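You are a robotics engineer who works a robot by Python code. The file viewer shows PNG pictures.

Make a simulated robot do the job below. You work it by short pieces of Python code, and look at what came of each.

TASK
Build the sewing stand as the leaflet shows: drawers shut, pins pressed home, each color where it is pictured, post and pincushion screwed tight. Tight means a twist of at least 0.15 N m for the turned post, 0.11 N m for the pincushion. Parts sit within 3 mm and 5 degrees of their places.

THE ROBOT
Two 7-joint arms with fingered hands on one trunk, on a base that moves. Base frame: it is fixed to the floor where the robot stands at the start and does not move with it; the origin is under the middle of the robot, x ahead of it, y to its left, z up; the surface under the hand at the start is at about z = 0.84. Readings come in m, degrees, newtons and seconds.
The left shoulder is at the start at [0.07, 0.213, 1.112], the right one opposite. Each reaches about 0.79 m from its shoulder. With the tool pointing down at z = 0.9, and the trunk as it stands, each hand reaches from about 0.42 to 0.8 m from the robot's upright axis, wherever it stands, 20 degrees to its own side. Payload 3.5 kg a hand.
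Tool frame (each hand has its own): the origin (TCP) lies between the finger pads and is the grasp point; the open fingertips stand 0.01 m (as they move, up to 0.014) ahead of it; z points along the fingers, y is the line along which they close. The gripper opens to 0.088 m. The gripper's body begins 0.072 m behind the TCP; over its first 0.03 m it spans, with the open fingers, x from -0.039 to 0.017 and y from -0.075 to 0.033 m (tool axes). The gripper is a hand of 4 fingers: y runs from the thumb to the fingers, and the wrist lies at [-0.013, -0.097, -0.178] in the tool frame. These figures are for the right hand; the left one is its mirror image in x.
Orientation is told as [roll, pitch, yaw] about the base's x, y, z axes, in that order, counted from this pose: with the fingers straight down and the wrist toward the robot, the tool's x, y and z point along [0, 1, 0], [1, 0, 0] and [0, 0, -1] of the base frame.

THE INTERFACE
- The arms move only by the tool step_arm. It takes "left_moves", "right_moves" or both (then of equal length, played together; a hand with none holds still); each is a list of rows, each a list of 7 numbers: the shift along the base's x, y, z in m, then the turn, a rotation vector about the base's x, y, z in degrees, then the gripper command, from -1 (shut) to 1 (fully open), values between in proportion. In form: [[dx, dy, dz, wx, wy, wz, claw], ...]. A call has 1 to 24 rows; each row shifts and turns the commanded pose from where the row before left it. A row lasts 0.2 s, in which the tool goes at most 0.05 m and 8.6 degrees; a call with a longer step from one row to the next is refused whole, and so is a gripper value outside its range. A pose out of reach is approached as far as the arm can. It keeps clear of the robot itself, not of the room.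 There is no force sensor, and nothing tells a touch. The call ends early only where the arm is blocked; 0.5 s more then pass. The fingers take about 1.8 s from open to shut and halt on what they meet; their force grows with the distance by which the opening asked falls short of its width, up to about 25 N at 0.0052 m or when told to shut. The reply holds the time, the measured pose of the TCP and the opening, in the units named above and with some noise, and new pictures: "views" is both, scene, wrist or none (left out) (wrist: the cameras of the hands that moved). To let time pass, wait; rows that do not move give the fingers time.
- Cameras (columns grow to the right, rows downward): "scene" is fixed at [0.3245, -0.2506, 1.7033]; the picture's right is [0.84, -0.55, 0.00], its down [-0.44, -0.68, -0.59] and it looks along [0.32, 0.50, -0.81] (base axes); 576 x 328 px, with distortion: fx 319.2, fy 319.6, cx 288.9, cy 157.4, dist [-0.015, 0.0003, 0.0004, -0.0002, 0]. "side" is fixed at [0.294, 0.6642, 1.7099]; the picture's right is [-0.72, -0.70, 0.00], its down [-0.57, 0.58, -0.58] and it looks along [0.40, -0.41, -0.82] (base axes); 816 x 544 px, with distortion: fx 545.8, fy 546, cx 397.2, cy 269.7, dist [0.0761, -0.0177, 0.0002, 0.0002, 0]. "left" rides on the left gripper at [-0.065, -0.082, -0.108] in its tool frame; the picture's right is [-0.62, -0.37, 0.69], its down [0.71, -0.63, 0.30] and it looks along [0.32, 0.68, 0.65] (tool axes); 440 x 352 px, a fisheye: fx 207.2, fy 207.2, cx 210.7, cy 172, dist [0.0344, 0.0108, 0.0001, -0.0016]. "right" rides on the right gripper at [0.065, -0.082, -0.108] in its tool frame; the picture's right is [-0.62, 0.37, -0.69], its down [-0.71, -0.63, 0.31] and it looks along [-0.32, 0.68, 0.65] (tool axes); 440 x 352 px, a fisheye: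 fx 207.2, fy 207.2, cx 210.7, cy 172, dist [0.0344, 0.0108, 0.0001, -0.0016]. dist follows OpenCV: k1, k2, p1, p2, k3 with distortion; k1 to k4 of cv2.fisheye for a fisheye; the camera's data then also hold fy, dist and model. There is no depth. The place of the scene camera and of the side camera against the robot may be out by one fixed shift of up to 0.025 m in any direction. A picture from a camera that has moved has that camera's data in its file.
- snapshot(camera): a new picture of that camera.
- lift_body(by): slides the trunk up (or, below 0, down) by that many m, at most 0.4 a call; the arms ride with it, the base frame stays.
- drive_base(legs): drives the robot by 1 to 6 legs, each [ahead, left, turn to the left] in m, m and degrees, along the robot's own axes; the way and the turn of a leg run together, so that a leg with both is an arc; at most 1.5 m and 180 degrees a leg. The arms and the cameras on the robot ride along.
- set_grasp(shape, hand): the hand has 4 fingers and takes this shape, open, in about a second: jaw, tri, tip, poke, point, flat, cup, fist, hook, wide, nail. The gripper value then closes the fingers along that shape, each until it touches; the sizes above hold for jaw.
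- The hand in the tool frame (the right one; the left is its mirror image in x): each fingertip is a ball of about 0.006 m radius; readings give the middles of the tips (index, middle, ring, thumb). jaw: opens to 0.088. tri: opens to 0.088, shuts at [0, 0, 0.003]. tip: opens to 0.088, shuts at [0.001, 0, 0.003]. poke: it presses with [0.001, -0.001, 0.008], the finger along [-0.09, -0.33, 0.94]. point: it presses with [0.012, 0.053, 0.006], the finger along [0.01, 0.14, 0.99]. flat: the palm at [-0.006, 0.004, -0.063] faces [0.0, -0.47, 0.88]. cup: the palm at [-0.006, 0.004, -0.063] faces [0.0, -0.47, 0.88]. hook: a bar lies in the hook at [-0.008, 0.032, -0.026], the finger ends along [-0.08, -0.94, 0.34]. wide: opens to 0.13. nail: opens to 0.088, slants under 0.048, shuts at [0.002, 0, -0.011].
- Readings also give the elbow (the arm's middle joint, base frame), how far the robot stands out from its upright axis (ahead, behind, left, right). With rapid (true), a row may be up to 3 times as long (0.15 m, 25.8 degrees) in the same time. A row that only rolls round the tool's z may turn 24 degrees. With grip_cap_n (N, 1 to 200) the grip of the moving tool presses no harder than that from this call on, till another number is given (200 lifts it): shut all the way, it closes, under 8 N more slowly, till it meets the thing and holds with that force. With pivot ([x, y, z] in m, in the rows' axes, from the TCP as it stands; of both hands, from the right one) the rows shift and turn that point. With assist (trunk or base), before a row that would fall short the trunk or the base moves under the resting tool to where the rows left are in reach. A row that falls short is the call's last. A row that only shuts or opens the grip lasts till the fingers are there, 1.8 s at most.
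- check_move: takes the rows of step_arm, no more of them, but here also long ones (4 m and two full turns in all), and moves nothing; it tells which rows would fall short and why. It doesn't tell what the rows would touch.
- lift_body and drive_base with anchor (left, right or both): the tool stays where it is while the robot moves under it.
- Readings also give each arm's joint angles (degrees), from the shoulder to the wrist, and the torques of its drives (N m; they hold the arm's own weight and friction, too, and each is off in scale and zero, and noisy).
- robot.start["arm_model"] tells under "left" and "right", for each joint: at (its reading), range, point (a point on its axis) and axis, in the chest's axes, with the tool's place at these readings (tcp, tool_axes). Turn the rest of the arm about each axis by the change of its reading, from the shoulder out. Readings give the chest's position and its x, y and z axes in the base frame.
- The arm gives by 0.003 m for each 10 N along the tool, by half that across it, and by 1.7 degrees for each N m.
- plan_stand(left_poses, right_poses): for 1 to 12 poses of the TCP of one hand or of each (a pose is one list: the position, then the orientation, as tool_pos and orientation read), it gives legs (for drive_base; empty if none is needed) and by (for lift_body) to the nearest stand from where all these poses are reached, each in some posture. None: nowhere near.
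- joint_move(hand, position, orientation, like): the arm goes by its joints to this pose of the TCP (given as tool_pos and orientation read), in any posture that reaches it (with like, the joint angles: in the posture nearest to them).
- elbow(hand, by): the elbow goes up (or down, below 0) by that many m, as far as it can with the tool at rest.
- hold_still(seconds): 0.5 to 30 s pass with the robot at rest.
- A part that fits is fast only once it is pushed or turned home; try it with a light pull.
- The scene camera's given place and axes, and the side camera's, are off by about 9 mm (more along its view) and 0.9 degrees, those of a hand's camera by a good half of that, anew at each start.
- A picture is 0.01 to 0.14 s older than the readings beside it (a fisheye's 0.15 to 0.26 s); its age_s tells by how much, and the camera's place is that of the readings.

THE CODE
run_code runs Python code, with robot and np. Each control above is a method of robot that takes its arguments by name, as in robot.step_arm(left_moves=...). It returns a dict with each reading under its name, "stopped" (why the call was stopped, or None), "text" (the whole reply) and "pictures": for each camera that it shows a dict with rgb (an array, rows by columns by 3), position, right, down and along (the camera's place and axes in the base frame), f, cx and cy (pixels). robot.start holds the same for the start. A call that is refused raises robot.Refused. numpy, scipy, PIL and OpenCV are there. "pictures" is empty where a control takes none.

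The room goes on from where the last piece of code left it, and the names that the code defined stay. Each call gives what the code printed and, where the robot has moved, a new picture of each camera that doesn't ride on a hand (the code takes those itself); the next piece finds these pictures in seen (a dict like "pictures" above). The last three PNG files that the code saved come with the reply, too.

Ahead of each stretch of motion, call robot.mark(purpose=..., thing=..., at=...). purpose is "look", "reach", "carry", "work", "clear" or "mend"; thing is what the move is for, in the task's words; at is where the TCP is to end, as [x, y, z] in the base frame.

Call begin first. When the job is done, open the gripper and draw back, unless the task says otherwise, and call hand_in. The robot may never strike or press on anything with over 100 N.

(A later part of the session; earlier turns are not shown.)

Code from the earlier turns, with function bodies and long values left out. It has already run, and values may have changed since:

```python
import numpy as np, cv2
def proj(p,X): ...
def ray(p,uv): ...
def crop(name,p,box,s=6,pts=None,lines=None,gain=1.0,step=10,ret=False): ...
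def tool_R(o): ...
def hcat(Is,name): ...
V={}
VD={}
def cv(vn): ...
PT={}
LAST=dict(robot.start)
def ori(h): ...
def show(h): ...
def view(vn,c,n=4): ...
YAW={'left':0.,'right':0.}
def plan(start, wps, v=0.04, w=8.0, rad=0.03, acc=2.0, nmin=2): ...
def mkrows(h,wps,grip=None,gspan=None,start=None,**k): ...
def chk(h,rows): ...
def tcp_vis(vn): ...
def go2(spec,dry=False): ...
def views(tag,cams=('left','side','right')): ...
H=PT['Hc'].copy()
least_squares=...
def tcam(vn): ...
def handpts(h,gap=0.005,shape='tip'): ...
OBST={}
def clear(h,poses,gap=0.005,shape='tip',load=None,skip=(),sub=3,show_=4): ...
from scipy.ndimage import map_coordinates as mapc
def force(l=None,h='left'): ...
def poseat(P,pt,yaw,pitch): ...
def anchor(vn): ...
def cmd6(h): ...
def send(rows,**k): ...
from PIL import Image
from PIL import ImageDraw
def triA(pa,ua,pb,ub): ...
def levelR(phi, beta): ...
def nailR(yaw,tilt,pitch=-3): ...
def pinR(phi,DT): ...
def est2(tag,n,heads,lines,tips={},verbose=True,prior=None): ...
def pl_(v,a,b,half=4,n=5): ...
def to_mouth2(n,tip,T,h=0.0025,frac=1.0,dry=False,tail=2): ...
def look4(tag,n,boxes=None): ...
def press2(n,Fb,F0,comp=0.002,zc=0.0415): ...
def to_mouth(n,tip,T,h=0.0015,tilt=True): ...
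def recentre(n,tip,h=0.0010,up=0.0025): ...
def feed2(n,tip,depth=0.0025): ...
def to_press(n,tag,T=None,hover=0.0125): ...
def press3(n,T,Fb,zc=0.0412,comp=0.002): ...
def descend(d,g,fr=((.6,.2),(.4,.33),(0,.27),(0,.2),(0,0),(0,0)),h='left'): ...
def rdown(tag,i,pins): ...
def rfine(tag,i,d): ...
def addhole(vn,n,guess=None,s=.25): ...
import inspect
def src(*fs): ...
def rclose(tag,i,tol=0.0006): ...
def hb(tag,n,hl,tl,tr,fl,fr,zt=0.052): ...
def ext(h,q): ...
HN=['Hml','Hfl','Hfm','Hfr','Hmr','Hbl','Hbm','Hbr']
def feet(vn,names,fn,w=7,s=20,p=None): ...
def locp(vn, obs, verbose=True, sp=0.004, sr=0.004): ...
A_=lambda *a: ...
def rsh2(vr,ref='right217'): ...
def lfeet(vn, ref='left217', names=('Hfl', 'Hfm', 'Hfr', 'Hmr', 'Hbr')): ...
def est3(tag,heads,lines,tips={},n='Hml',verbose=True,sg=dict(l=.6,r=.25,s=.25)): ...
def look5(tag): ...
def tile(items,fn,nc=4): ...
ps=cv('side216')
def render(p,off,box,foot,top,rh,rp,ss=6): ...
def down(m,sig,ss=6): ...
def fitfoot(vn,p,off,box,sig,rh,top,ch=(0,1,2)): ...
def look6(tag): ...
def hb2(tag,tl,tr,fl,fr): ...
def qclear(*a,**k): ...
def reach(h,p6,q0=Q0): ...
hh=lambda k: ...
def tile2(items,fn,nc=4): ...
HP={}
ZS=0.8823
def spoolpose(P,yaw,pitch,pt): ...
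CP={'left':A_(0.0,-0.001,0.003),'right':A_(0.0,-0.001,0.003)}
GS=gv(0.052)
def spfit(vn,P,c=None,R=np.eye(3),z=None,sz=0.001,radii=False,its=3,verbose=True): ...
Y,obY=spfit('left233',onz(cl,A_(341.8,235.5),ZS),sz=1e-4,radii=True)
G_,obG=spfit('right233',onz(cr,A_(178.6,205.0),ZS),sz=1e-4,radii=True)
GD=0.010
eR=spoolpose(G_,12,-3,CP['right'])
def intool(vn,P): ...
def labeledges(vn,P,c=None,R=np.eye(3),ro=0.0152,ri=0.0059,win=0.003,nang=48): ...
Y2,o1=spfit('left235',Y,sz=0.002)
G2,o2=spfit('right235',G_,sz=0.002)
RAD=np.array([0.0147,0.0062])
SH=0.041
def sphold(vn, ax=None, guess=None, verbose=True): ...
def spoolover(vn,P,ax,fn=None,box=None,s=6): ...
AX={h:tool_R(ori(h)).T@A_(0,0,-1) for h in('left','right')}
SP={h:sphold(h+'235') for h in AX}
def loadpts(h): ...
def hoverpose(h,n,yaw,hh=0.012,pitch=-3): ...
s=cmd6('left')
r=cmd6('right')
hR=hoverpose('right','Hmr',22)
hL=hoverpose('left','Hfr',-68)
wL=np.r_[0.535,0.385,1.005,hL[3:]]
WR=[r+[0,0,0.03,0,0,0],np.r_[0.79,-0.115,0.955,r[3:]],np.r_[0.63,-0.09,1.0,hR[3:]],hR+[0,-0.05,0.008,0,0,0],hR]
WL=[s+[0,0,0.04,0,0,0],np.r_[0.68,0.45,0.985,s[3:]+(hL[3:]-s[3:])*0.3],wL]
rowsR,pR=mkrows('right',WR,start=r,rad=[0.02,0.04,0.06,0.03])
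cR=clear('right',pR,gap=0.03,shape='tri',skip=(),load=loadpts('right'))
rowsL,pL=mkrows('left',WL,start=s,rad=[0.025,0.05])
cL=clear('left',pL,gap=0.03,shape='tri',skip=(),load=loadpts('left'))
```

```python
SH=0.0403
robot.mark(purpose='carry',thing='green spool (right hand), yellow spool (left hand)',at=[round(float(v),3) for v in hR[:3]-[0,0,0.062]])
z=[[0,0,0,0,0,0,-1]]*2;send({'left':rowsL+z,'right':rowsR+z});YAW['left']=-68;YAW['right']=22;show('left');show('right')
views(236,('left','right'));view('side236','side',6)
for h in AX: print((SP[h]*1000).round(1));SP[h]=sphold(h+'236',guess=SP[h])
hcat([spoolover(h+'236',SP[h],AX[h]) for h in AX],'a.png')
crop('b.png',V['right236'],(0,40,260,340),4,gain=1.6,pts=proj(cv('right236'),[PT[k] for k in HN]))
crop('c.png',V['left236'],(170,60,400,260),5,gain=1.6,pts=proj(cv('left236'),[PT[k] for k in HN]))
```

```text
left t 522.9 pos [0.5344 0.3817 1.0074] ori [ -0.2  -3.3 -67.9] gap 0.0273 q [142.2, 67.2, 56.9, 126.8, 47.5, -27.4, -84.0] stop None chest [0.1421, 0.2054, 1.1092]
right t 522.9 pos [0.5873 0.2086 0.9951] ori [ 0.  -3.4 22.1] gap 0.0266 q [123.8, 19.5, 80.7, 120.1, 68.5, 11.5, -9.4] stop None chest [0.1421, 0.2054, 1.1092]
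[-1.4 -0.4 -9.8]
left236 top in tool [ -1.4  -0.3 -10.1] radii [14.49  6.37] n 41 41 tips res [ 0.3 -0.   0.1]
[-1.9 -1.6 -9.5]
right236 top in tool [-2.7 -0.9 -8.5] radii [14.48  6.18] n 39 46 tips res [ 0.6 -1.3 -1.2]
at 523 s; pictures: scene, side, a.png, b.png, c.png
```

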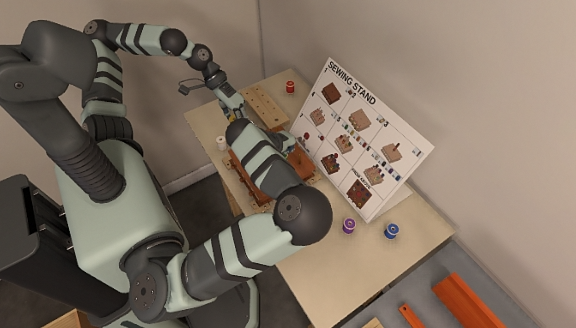

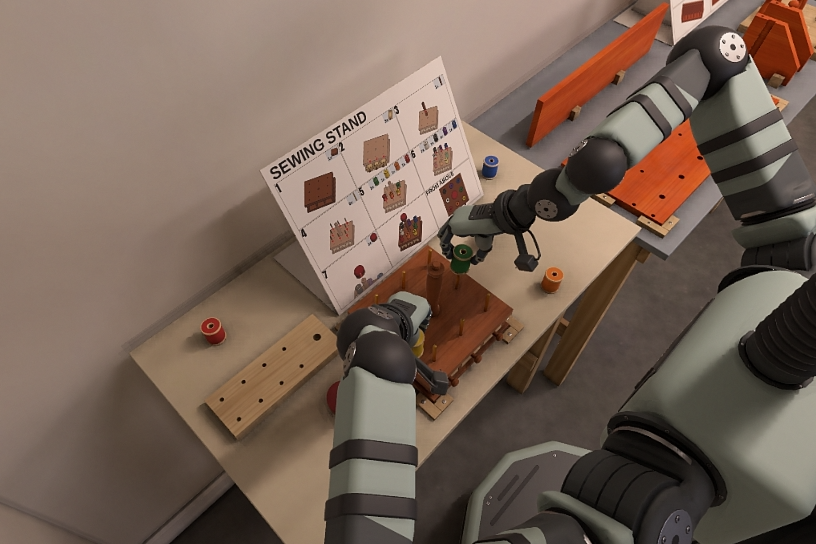

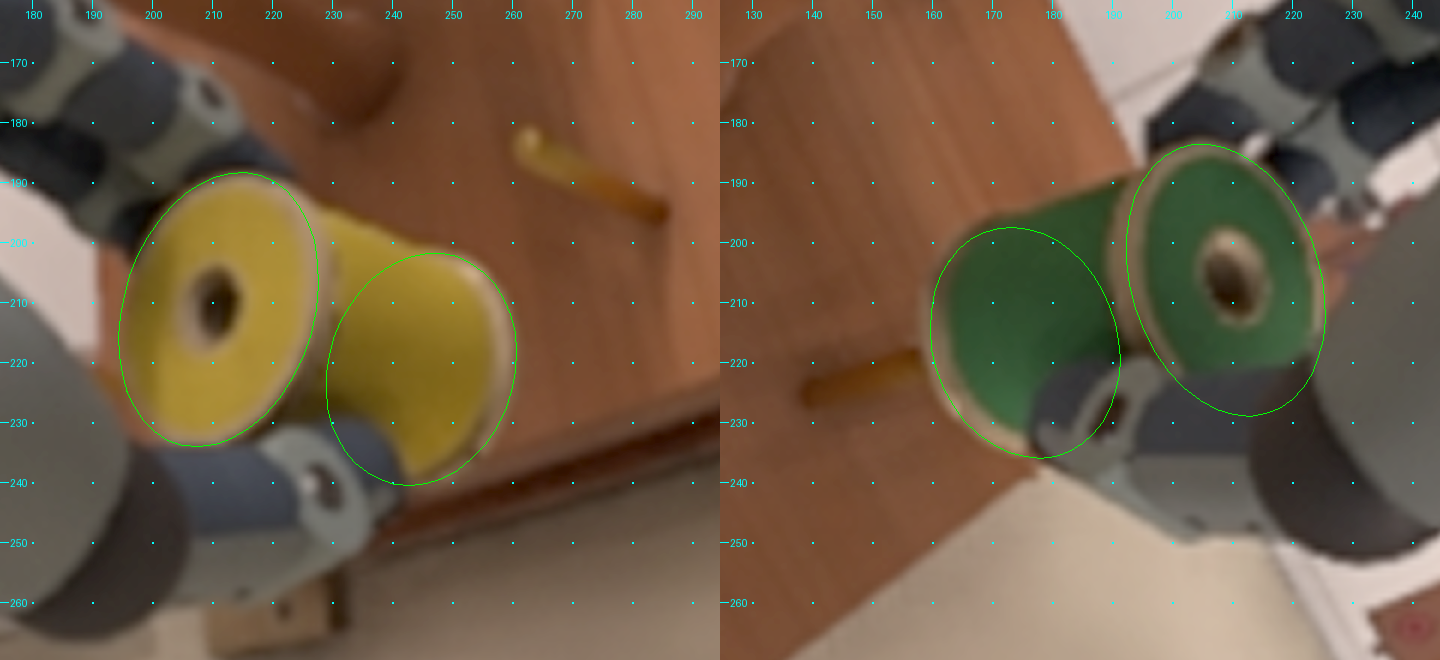

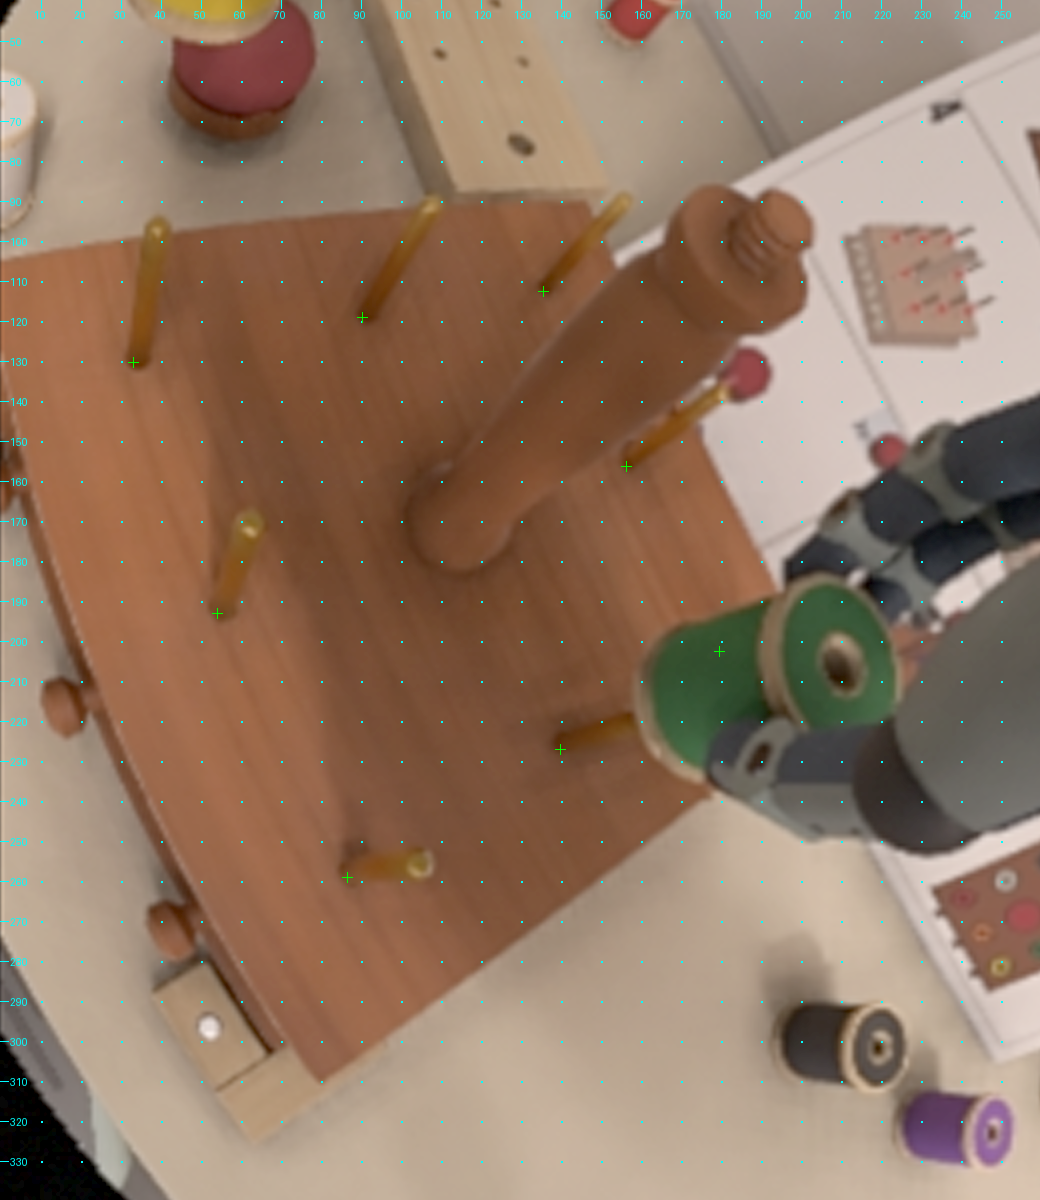

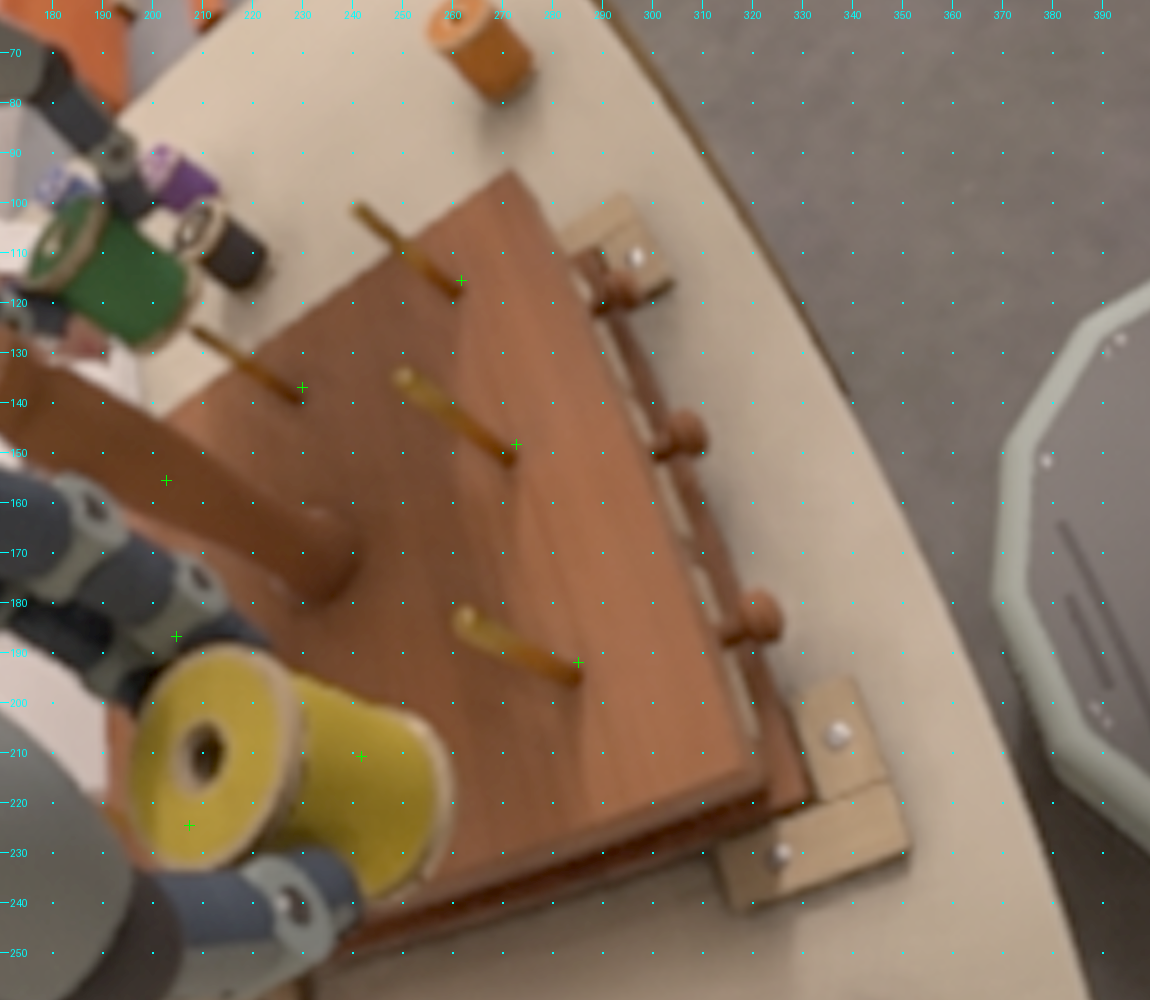

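```python
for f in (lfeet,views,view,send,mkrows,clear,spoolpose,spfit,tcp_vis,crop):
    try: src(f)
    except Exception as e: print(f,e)
print(HN)
Image.fromarray(V['right236']['rgb']).resize((1100,880),Image.LANCZOS).save('a.png')
Image.fromarray(V['left236']['rgb']).resize((1100,880),Image.LANCZOS).save('b.png')
Image.fromarray(V['side236']['rgb']).save('c.png')
```

```text
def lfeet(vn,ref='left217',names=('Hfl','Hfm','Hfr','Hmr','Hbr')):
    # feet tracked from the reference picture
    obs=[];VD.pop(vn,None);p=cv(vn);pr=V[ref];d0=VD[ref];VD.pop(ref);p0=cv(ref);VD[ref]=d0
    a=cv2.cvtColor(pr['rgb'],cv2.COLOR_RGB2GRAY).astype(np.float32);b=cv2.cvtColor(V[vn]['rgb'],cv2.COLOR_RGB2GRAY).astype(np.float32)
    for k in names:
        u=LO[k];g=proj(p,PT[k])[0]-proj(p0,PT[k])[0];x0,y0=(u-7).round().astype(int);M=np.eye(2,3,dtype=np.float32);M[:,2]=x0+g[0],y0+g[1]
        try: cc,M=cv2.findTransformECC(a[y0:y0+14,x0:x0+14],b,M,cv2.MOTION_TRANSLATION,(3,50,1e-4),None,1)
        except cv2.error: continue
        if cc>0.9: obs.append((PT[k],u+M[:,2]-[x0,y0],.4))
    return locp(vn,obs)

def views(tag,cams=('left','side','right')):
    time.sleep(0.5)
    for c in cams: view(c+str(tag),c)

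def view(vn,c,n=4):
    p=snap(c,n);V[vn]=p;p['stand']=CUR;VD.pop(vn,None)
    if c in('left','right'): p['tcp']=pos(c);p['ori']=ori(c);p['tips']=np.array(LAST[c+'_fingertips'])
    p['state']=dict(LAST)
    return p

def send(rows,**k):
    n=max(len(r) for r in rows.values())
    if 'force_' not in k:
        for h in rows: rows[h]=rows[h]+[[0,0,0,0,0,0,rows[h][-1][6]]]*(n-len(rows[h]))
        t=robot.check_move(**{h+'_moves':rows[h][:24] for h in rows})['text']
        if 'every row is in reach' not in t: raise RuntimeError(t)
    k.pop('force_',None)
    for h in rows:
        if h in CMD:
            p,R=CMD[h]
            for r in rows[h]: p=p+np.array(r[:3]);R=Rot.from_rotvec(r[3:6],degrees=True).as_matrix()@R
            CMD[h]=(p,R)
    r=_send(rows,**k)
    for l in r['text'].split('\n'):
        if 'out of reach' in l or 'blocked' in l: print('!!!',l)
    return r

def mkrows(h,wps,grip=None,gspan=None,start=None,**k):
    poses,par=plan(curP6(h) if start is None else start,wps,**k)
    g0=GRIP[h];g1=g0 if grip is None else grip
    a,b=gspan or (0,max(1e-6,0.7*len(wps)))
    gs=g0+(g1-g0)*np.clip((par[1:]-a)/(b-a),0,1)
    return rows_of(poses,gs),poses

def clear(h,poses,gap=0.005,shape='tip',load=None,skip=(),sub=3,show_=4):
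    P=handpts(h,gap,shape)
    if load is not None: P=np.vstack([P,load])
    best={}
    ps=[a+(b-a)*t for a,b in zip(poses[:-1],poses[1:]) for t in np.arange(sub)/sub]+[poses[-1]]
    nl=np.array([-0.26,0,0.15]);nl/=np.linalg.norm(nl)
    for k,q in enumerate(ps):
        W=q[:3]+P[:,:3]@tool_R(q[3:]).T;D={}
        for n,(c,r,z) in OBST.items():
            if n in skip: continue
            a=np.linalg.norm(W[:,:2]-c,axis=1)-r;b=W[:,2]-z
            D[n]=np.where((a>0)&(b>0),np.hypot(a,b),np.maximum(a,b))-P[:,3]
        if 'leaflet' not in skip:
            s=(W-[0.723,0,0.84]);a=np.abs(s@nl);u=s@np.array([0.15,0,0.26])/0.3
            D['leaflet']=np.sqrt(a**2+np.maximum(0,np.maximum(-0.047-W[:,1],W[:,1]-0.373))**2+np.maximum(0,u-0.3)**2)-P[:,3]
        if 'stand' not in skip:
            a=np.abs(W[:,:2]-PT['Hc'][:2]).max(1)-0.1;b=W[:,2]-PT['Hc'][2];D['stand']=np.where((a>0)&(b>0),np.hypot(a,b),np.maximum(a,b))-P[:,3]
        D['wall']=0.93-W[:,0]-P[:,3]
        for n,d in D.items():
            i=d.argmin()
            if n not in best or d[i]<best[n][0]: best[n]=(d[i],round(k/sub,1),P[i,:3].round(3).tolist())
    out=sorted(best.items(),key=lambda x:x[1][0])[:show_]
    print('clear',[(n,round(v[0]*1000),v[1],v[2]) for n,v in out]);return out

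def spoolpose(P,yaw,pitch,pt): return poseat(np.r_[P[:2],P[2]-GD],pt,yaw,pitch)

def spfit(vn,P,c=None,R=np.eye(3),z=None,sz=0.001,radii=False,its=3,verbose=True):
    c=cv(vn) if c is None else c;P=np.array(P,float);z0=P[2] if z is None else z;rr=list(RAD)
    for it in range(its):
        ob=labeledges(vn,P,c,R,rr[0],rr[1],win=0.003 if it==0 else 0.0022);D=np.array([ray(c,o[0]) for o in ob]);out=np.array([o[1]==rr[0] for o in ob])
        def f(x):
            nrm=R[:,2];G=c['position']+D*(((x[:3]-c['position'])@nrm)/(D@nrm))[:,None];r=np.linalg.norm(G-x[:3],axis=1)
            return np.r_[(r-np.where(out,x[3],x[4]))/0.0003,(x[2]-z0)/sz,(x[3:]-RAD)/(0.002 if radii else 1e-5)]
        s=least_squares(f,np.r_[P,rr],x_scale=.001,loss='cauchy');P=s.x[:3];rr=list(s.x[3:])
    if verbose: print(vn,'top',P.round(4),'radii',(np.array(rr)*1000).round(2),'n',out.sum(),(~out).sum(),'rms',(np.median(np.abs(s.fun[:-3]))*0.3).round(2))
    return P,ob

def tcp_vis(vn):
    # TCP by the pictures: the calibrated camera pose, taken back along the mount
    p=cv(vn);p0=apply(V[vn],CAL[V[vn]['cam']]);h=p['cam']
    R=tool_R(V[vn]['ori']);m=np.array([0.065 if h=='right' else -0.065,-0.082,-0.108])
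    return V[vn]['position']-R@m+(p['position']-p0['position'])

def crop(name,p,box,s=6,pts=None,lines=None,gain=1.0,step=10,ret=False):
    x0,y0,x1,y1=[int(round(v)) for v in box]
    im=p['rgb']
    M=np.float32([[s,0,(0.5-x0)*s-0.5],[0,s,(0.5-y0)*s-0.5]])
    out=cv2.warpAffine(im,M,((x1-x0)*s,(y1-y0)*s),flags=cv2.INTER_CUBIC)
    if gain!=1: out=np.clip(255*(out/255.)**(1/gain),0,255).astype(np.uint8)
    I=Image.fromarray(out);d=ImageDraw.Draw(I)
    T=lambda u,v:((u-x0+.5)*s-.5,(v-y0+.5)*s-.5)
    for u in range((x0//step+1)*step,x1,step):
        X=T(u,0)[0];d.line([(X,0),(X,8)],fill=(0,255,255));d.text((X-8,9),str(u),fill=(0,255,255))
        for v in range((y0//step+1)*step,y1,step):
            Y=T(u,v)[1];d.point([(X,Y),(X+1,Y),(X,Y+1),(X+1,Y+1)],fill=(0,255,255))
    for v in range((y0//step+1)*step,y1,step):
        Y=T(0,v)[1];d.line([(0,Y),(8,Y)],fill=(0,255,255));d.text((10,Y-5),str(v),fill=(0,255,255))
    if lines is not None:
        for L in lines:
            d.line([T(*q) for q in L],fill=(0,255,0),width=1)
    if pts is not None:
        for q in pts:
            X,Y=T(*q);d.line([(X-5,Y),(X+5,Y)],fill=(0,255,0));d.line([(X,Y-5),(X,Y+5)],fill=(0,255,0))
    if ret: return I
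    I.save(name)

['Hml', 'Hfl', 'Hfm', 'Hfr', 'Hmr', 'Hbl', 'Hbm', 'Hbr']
at 523 s; pictures: a.png, b.png, c.png
```

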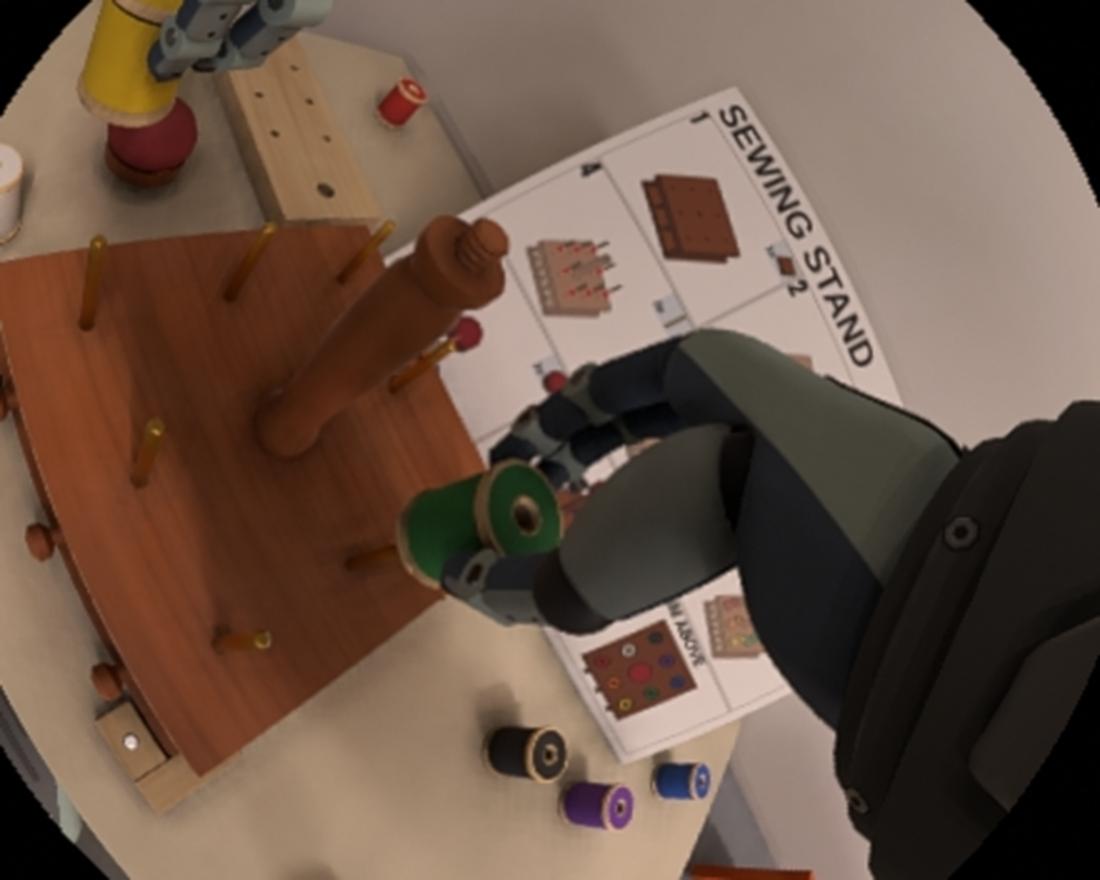

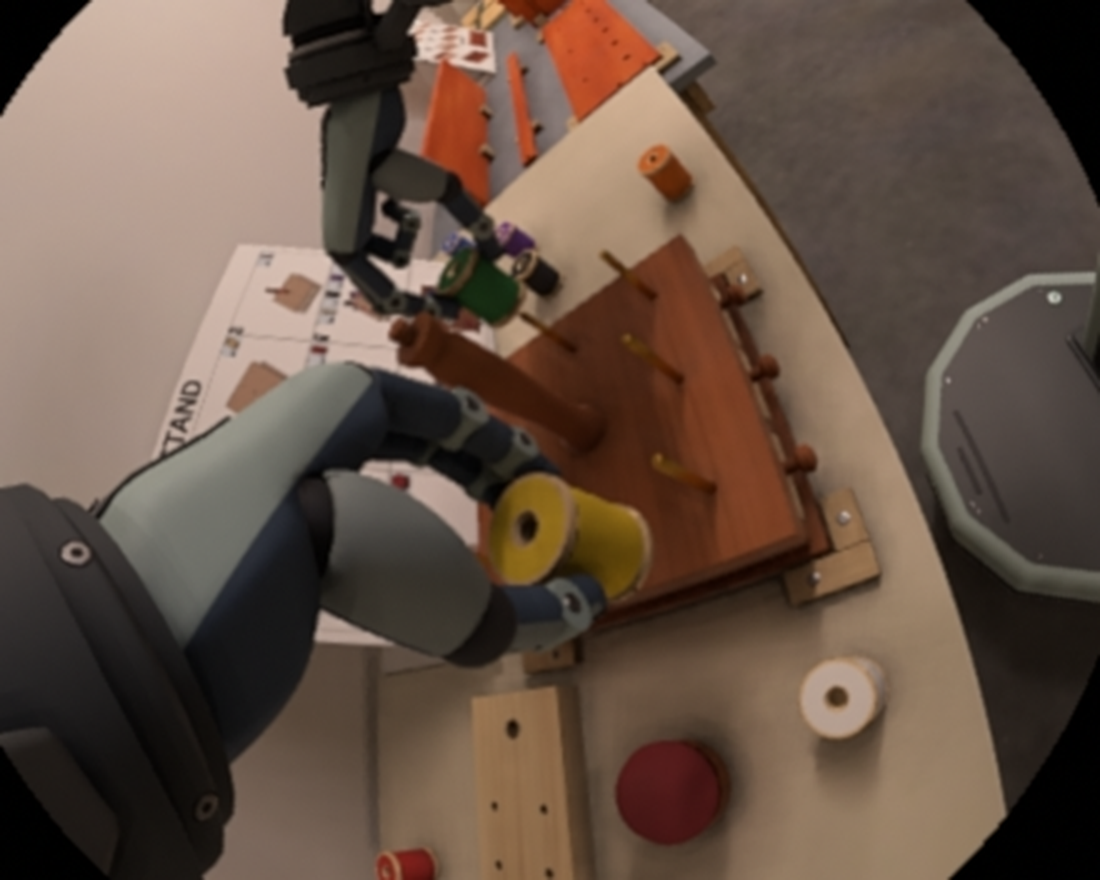

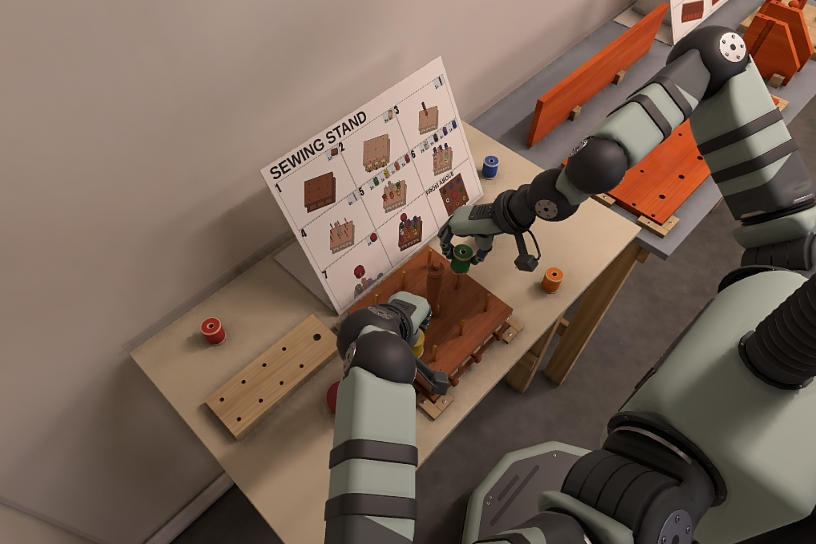

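```python
feet('right236',['Hfl','Hml','Hbl','Hbm','Hfm','Hfr','Hmr'],'a.png')
feet('left236',['Hfl','Hfm','Hfr','Hmr'],'b.png')
p=cv('right236')
ims=[]
for k in ['Hfl','Hml','Hbl','Hbm','Hfm','Hfr']:
    u=proj(p,HP[k])[0];c=u.round().astype(int);w=7
    im=crop('x.png',V['right236'],(c[0]-w,c[1]-w,c[0]+w,c[1]+w),20,gain=1.5,pts=[u],step=5,ret=True);ImageDraw.Draw(im).text((5,im.height-12),k+' %.1f %.1f'%tuple(u),fill=(255,255,0));ims.append(im)
O=Image.new('RGB',(3*280,2*280))
for i,im in enumerate(ims):O.paste(im,((i%3)*280,(i//3)*280))
O.save('c.png')
print({k:(HP[k]-PT[k]).round(4).tolist() for k in HN})
```

```text
{'Hml': [-0.0005, 0.0005, 0.0485], 'Hfl': [0.0004, 0.0016, 0.049], 'Hfm': [0.0002, 0.0016, 0.0494], 'Hfr': [0.001, 0.0005, 0.0491], 'Hmr': [-0.0003, -0.0004, 0.0497], 'Hbl': [-0.0001, -0.0001, 0.0487], 'Hbm': [0.0001, 0.0002, 0.0479], 'Hbr': [-0.0005, 0.0001, 0.0494]}
at 523 s; pictures: a.png, b.png, c.png
```

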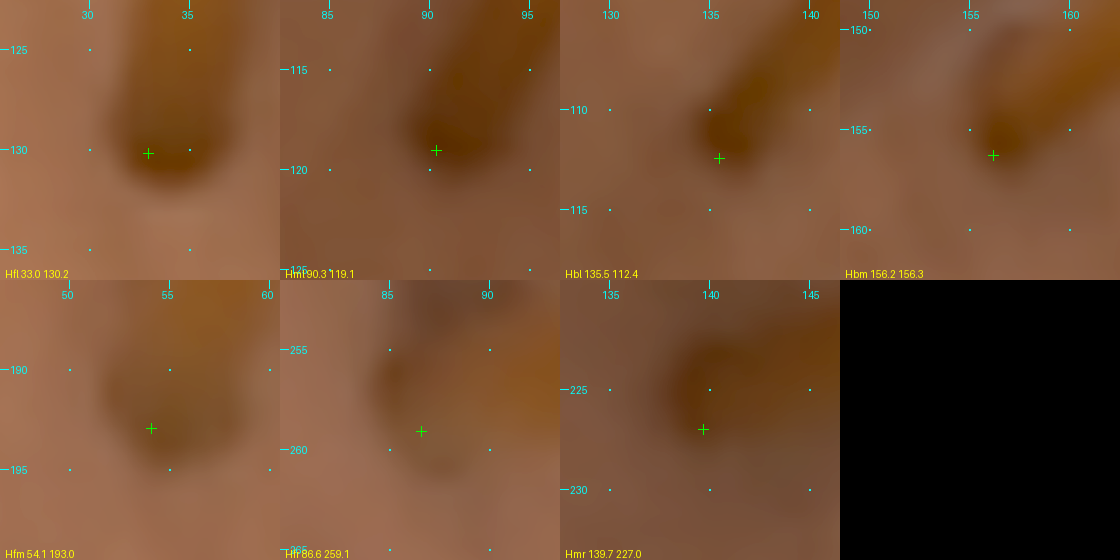

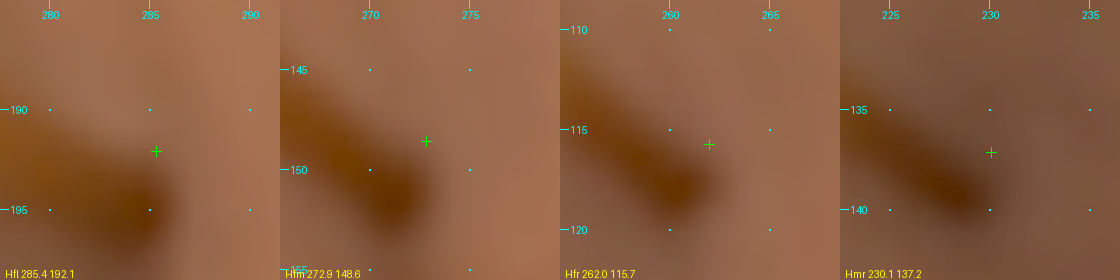

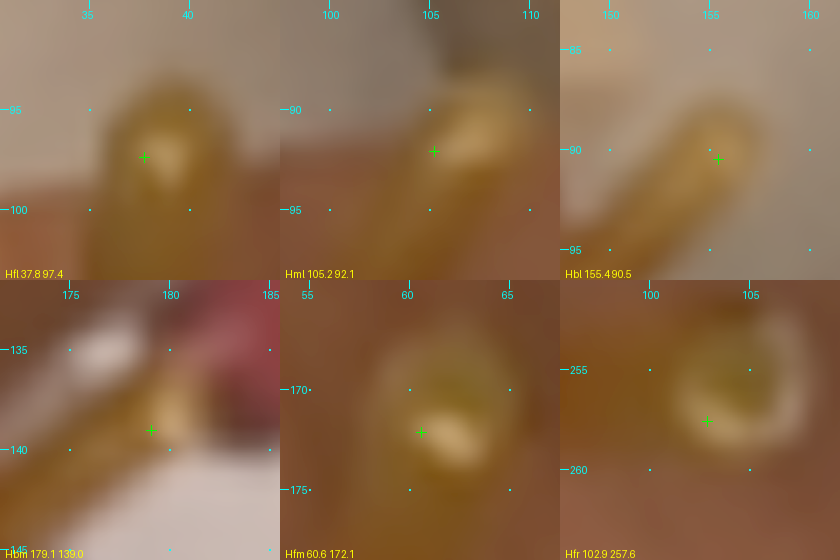

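```python
ro=dict(Hfl=(34.0,129.3),Hml=(91.5,117.8),Hbl=(136.3,111.3),Hbm=(156.8,155.6),Hfm=(55.2,191.8),Hfr=(87.6,257.8),Hmr=(140.5,225.4))
rh=dict(Hfl=(39.0,96.6),Hml=(107.3,90.8),Hbl=(155.4,89.6),Hbm=(180,138),Hfm=(62,170.5),Hfr=(104.5,256))
locp('right236',[(PT[k],np.array(u),.4) for k,u in ro.items()]+[(HP[k],np.array(u),.7) for k,u in rh.items()])
lo=dict(Hfl=(283.9,194.8),Hfm=(271.0,151.2),Hfr=(260.3,117.8),Hmr=(228.3,139.0))
locp('left236',[(PT[k],np.array(u),.4) for k,u in lo.items()])
def spw(vn):
    h=V[vn]['cam'];c=cv(vn);tc=tcam(vn)
    # tool -> world through the camera
    Rc=np.c_[c['right'],c['down'],c['along']];Rt=np.c_[tc['right'],tc['down'],tc['along']]
    f=lambda P:c['position']+Rc@Rt.T@(P-tc['position'])
    return f(SP[h]),f(SP[h]+AX[h]*SH)
SP['right']=sphold('right236',guess=SP['right'])
t,b=spw('right236');print(t.round(4),b.round(4),'bottom-head',((b-HP['Hmr'])*1000).round(1))
R=tool_R(V['right236']['ori']);print(((tcp_vis('right236')+R@(SP['right']+AX['right']*SH)-HP['Hmr'])*1000).round(1))
a=np.linspace(0,6.3,40);circ=lambda c,r:c+r*np.c_[np.cos(a),np.sin(a),0*a]
p=cv('left236');L=[proj(p,circ(t,.0166)),proj(p,circ(b,.0166)),proj(p,np.array([PT['Hmr'],HP['Hmr']])),proj(p,np.array([t,b]))]
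i1=crop('x.png',V['left236'],(165,85,245,150),9,gain=1.6,lines=L,ret=True)
p=ps('side236') if False else None
i2=spoolover('right236',SP['right'],AX['right'])
i1.save('a.png');i2.save('b.png')
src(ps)
```

```text
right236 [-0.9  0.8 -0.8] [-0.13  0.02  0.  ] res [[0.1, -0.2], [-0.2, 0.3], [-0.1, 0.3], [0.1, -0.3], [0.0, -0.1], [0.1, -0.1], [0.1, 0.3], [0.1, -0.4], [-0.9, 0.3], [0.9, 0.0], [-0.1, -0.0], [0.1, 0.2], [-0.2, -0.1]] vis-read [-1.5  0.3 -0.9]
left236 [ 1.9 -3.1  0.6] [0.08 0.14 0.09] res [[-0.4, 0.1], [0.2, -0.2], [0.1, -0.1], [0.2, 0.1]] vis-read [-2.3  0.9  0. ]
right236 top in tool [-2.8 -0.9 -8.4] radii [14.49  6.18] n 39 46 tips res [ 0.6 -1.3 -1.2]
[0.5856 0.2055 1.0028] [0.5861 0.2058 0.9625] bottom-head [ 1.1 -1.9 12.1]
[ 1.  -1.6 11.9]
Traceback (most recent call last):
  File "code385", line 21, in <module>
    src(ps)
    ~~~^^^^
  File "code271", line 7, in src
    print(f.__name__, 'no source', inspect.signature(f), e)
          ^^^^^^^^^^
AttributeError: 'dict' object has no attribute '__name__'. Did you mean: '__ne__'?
at 523 s; pictures: a.png, b.png
```

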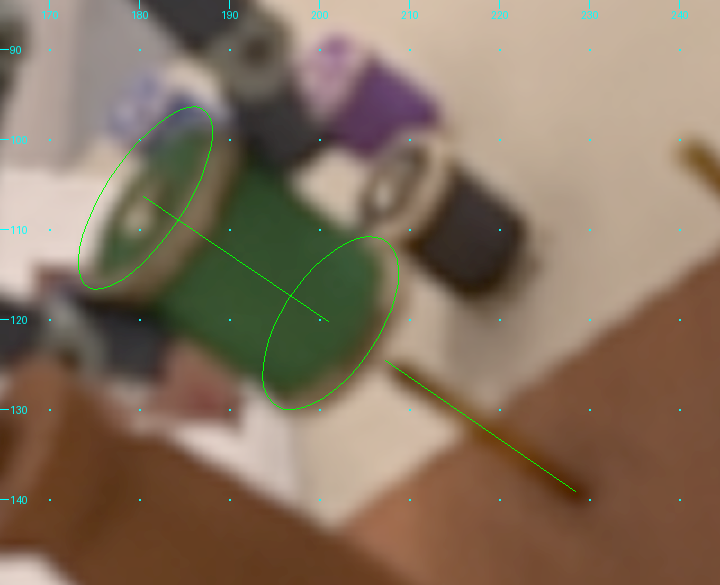

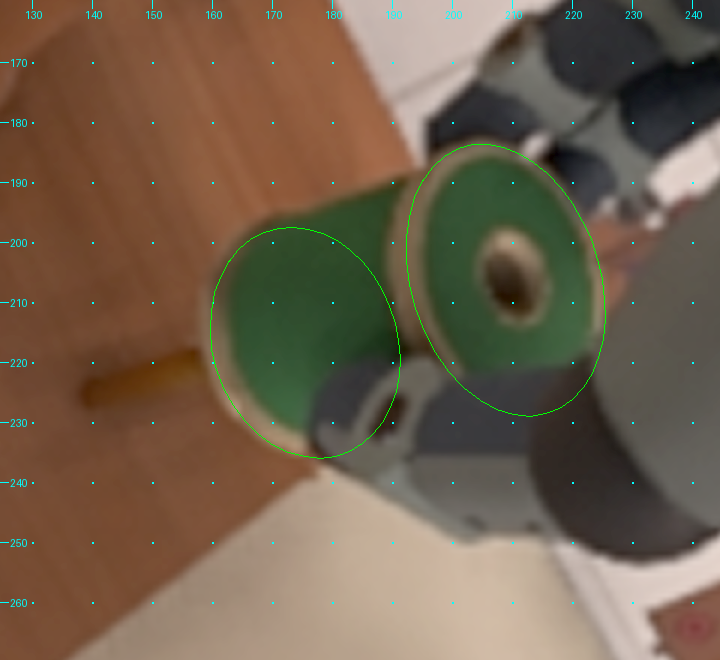

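```python
anchor('right236');anchor('left236')
def nolook(): pass
robot.mark(purpose='carry',thing='green spool onto its pin',at=[0.5865,0.210,0.933])
send({'right':[[-0.0005,0.0011,-0.004,0,0,0,-1],[-0.0003,0.0005,-0.005,0,0,0,-1],[0,0,-0.005,0,0,0,-1],[0,0,-0.005,0,0,0,-1],[0,0,-0.005,0,0,0,-1],[0,0,0,0,0,0,-1],[0,0,0,0,0,0,-1]]});show('right')
views(237)
sp=sphold('right237',guess=SP['right'])
i2=spoolover('right237',SP['right'],AX['right']);i2.save('b.png')
crop('a.png',V['left237'],(165,85,245,150),9,gain=1.6)
```

```text
right t 524.4 pos [0.5858 0.2108 0.9706] ori [ 0.  -3.4 22.1] gap 0.0266 q [121.4, 18.4, 78.5, 121.2, 67.2, 15.5, -8.1] stop None chest [0.1419, 0.2055, 1.1092]
right237 top in tool [-2.7 -1.  -8.6] radii [14.54  6.25] n 39 45 tips res [ 0.6 -1.2 -1.3]
at 524 s; pictures: scene, side, b.png, a.png
```

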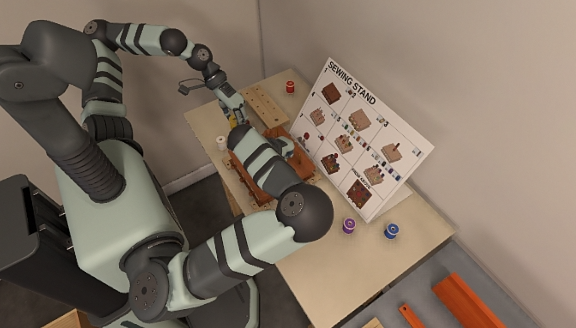

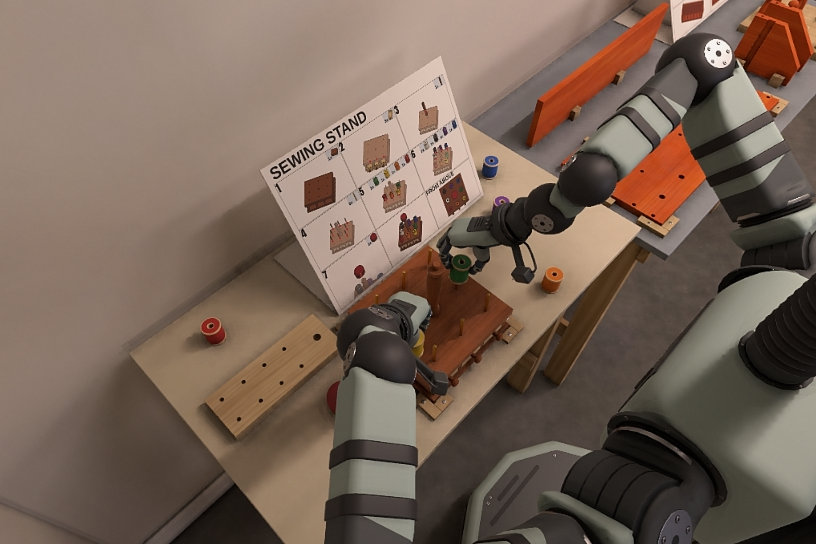

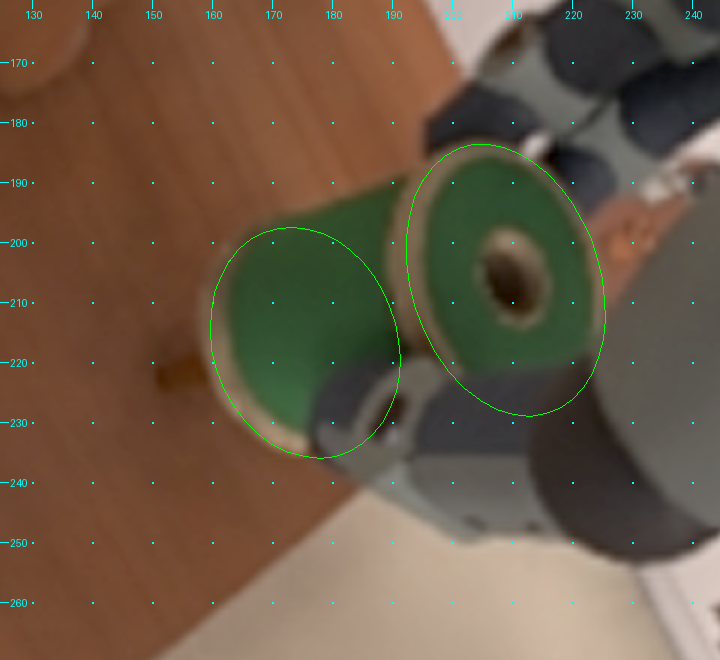

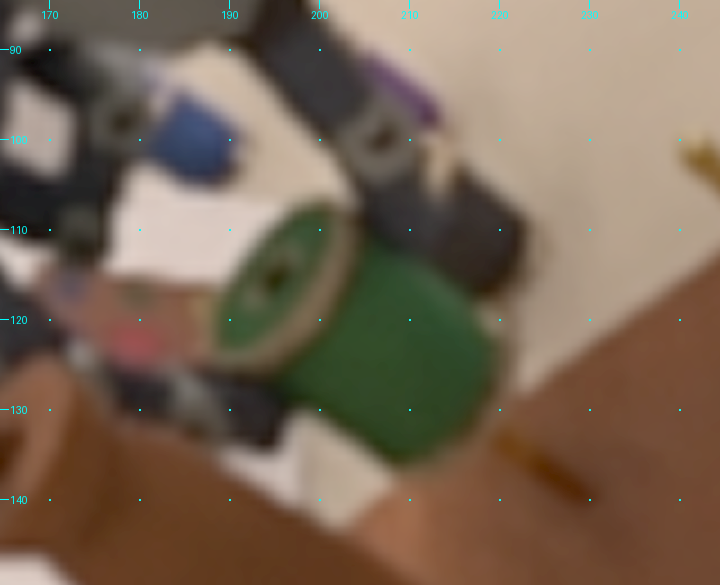

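```python
p6=cmd6('right');q=p6.copy();q[2]-=0.0372
clear('right',[p6,q],gap=0.040,shape='tri',skip=('Pmr',))
send({'right':[[0,0,-z,0,0,0,-1] for z in (0.008,0.011,0.009,0.006,0.0032)]+[[0,0,0,0,0,0,-1]]*2});show('right')
views(238)
sp=sphold('right238',guess=SP['right'])
i2=spoolover('right238',SP['right'],AX['right']);i2.save('b.png')
VD['left238']=VD['left236'];p=cv('left238');a=np.linspace(0,6.3,40);circ=lambda c,r:c+r*np.c_[np.cos(a),np.sin(a),0*a]
crop('a.png',V['left238'],(180,100,260,165),9,gain=1.6,lines=[proj(p,circ(PT['Hmr']+[0,0,z],.0166)) for z in(0,SH)])
```

```text
clear [('Pfr', 18, 1.0, [-0.0, -0.034, -0.03]), ('Pbr', 19, 1.0, [-0.008, 0.038, -0.016]), ('stand', 22, 1.0, [-0.0, -0.026, 0.002]), ('post', 25, 1.0, [0.02, 0.033, -0.091])]
right t 526.1 pos [0.5873 0.2113 0.9344] ori [ 0.1 -3.6 22. ] gap 0.026 q [117.4, 17.3, 74.6, 121.6, 64.6, 21.6, -8.2] stop None chest [0.1418, 0.2057, 1.1092]
right238 top in tool [-2.5 -1.1 -9.7] radii [14.54  6.11] n 35 41 tips res [-0.9 -0.8 -1.8]
at 526 s; pictures: scene, side, b.png, a.png
```

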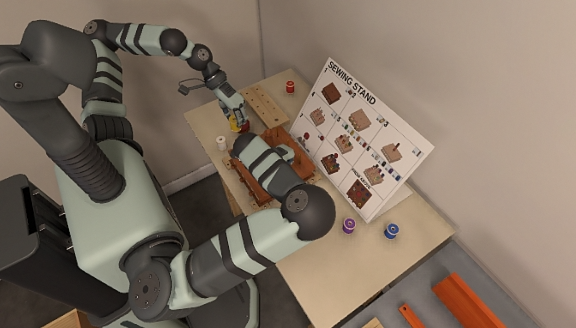

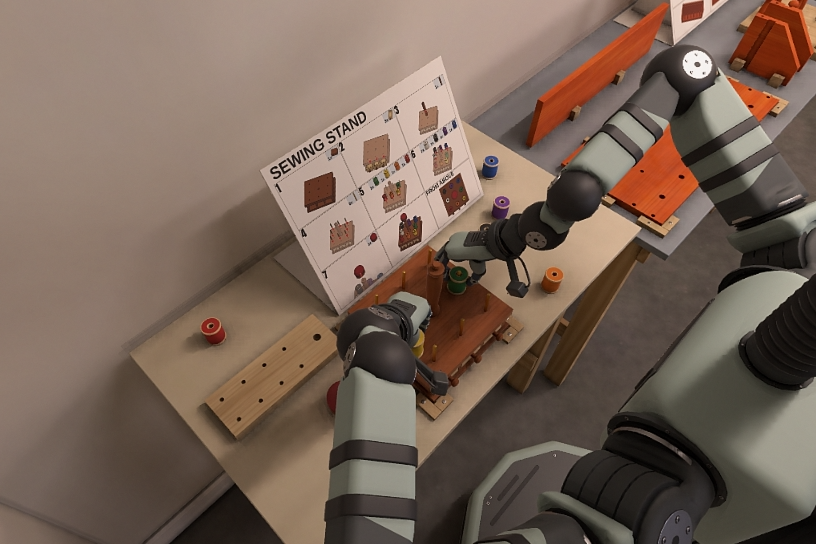

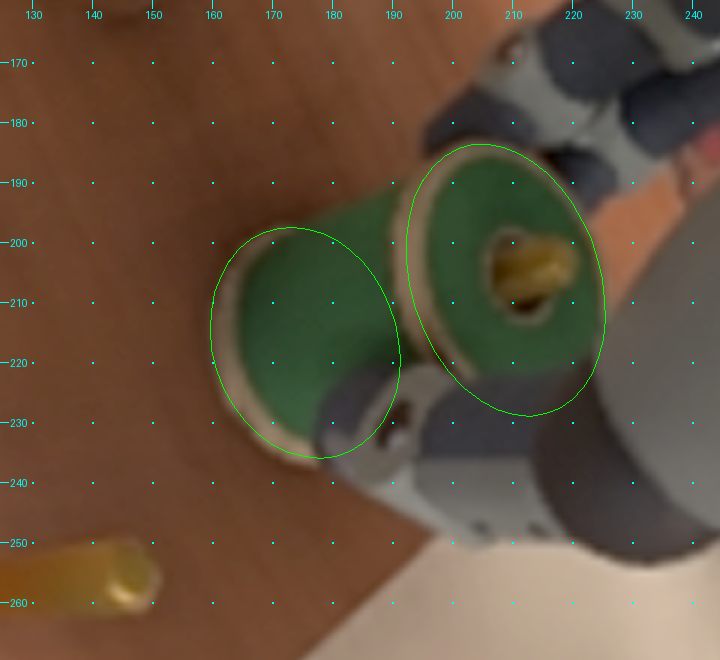

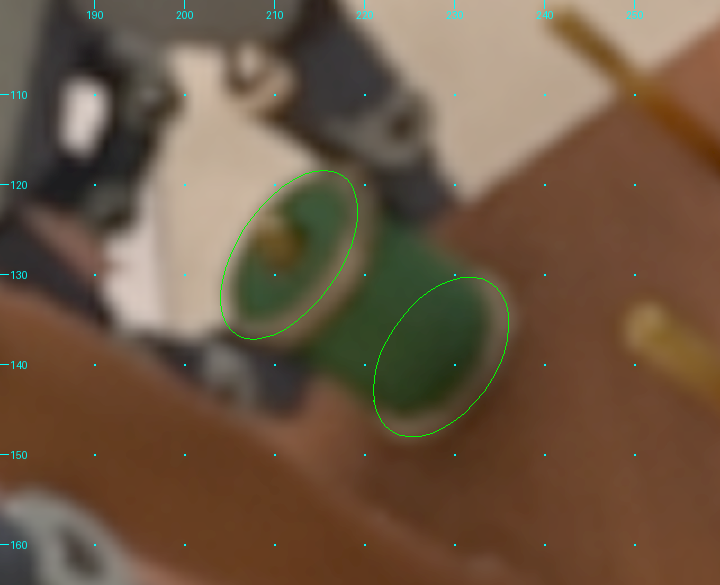

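```python
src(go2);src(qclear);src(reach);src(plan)
print(CP,GD,GS,OBST.keys())
print({k:PT[k].round(4) for k in PT if k[0]=='S'})
P,ob=spfit('left238',PT['Sorange'],z=ZS,sz=0.0003)
print(hL,hoverpose('left','Hfr',-68))
```

```text
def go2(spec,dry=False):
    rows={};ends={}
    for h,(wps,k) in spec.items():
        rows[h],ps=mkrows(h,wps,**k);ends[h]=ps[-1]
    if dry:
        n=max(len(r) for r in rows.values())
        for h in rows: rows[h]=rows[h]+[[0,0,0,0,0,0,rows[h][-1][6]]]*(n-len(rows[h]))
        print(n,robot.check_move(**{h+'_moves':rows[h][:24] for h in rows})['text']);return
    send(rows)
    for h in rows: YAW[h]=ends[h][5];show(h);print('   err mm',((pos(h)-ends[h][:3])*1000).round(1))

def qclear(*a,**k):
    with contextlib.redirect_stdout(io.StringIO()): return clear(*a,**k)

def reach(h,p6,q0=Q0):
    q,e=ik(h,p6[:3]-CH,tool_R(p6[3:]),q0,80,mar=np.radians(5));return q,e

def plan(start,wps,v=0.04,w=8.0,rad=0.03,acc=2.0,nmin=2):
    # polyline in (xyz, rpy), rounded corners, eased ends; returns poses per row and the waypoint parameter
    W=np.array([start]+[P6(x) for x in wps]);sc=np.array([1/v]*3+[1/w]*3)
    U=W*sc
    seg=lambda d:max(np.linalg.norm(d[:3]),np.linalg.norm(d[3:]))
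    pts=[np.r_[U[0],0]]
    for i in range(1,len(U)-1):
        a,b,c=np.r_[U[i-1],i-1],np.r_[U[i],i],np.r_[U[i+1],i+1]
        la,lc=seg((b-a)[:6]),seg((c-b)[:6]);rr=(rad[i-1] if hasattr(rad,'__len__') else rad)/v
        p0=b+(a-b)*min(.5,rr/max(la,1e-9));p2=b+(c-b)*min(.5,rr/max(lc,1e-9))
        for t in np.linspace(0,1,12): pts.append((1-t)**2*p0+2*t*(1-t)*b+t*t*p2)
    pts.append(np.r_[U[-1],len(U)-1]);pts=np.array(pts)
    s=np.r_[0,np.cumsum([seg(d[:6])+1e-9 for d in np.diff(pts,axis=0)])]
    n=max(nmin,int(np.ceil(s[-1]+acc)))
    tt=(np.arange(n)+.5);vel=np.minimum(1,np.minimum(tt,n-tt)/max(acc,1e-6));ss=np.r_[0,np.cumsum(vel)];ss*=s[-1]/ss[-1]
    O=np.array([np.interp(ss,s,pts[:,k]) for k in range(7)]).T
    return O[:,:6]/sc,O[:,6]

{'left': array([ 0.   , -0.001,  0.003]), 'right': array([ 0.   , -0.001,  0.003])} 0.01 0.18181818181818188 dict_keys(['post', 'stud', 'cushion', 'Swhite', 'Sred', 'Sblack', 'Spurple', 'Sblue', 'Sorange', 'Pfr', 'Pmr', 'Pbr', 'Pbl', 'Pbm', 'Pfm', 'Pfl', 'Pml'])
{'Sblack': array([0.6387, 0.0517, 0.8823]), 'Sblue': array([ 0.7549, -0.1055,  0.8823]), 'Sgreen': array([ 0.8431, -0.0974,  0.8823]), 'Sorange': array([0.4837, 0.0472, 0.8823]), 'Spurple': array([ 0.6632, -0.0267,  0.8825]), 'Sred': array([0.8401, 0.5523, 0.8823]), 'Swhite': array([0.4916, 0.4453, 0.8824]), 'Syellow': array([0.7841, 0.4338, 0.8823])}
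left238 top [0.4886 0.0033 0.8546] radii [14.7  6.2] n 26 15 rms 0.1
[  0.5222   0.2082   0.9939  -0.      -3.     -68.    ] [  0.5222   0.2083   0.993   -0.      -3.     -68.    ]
at 526 s; pictures: none, as the robot has not moved
```

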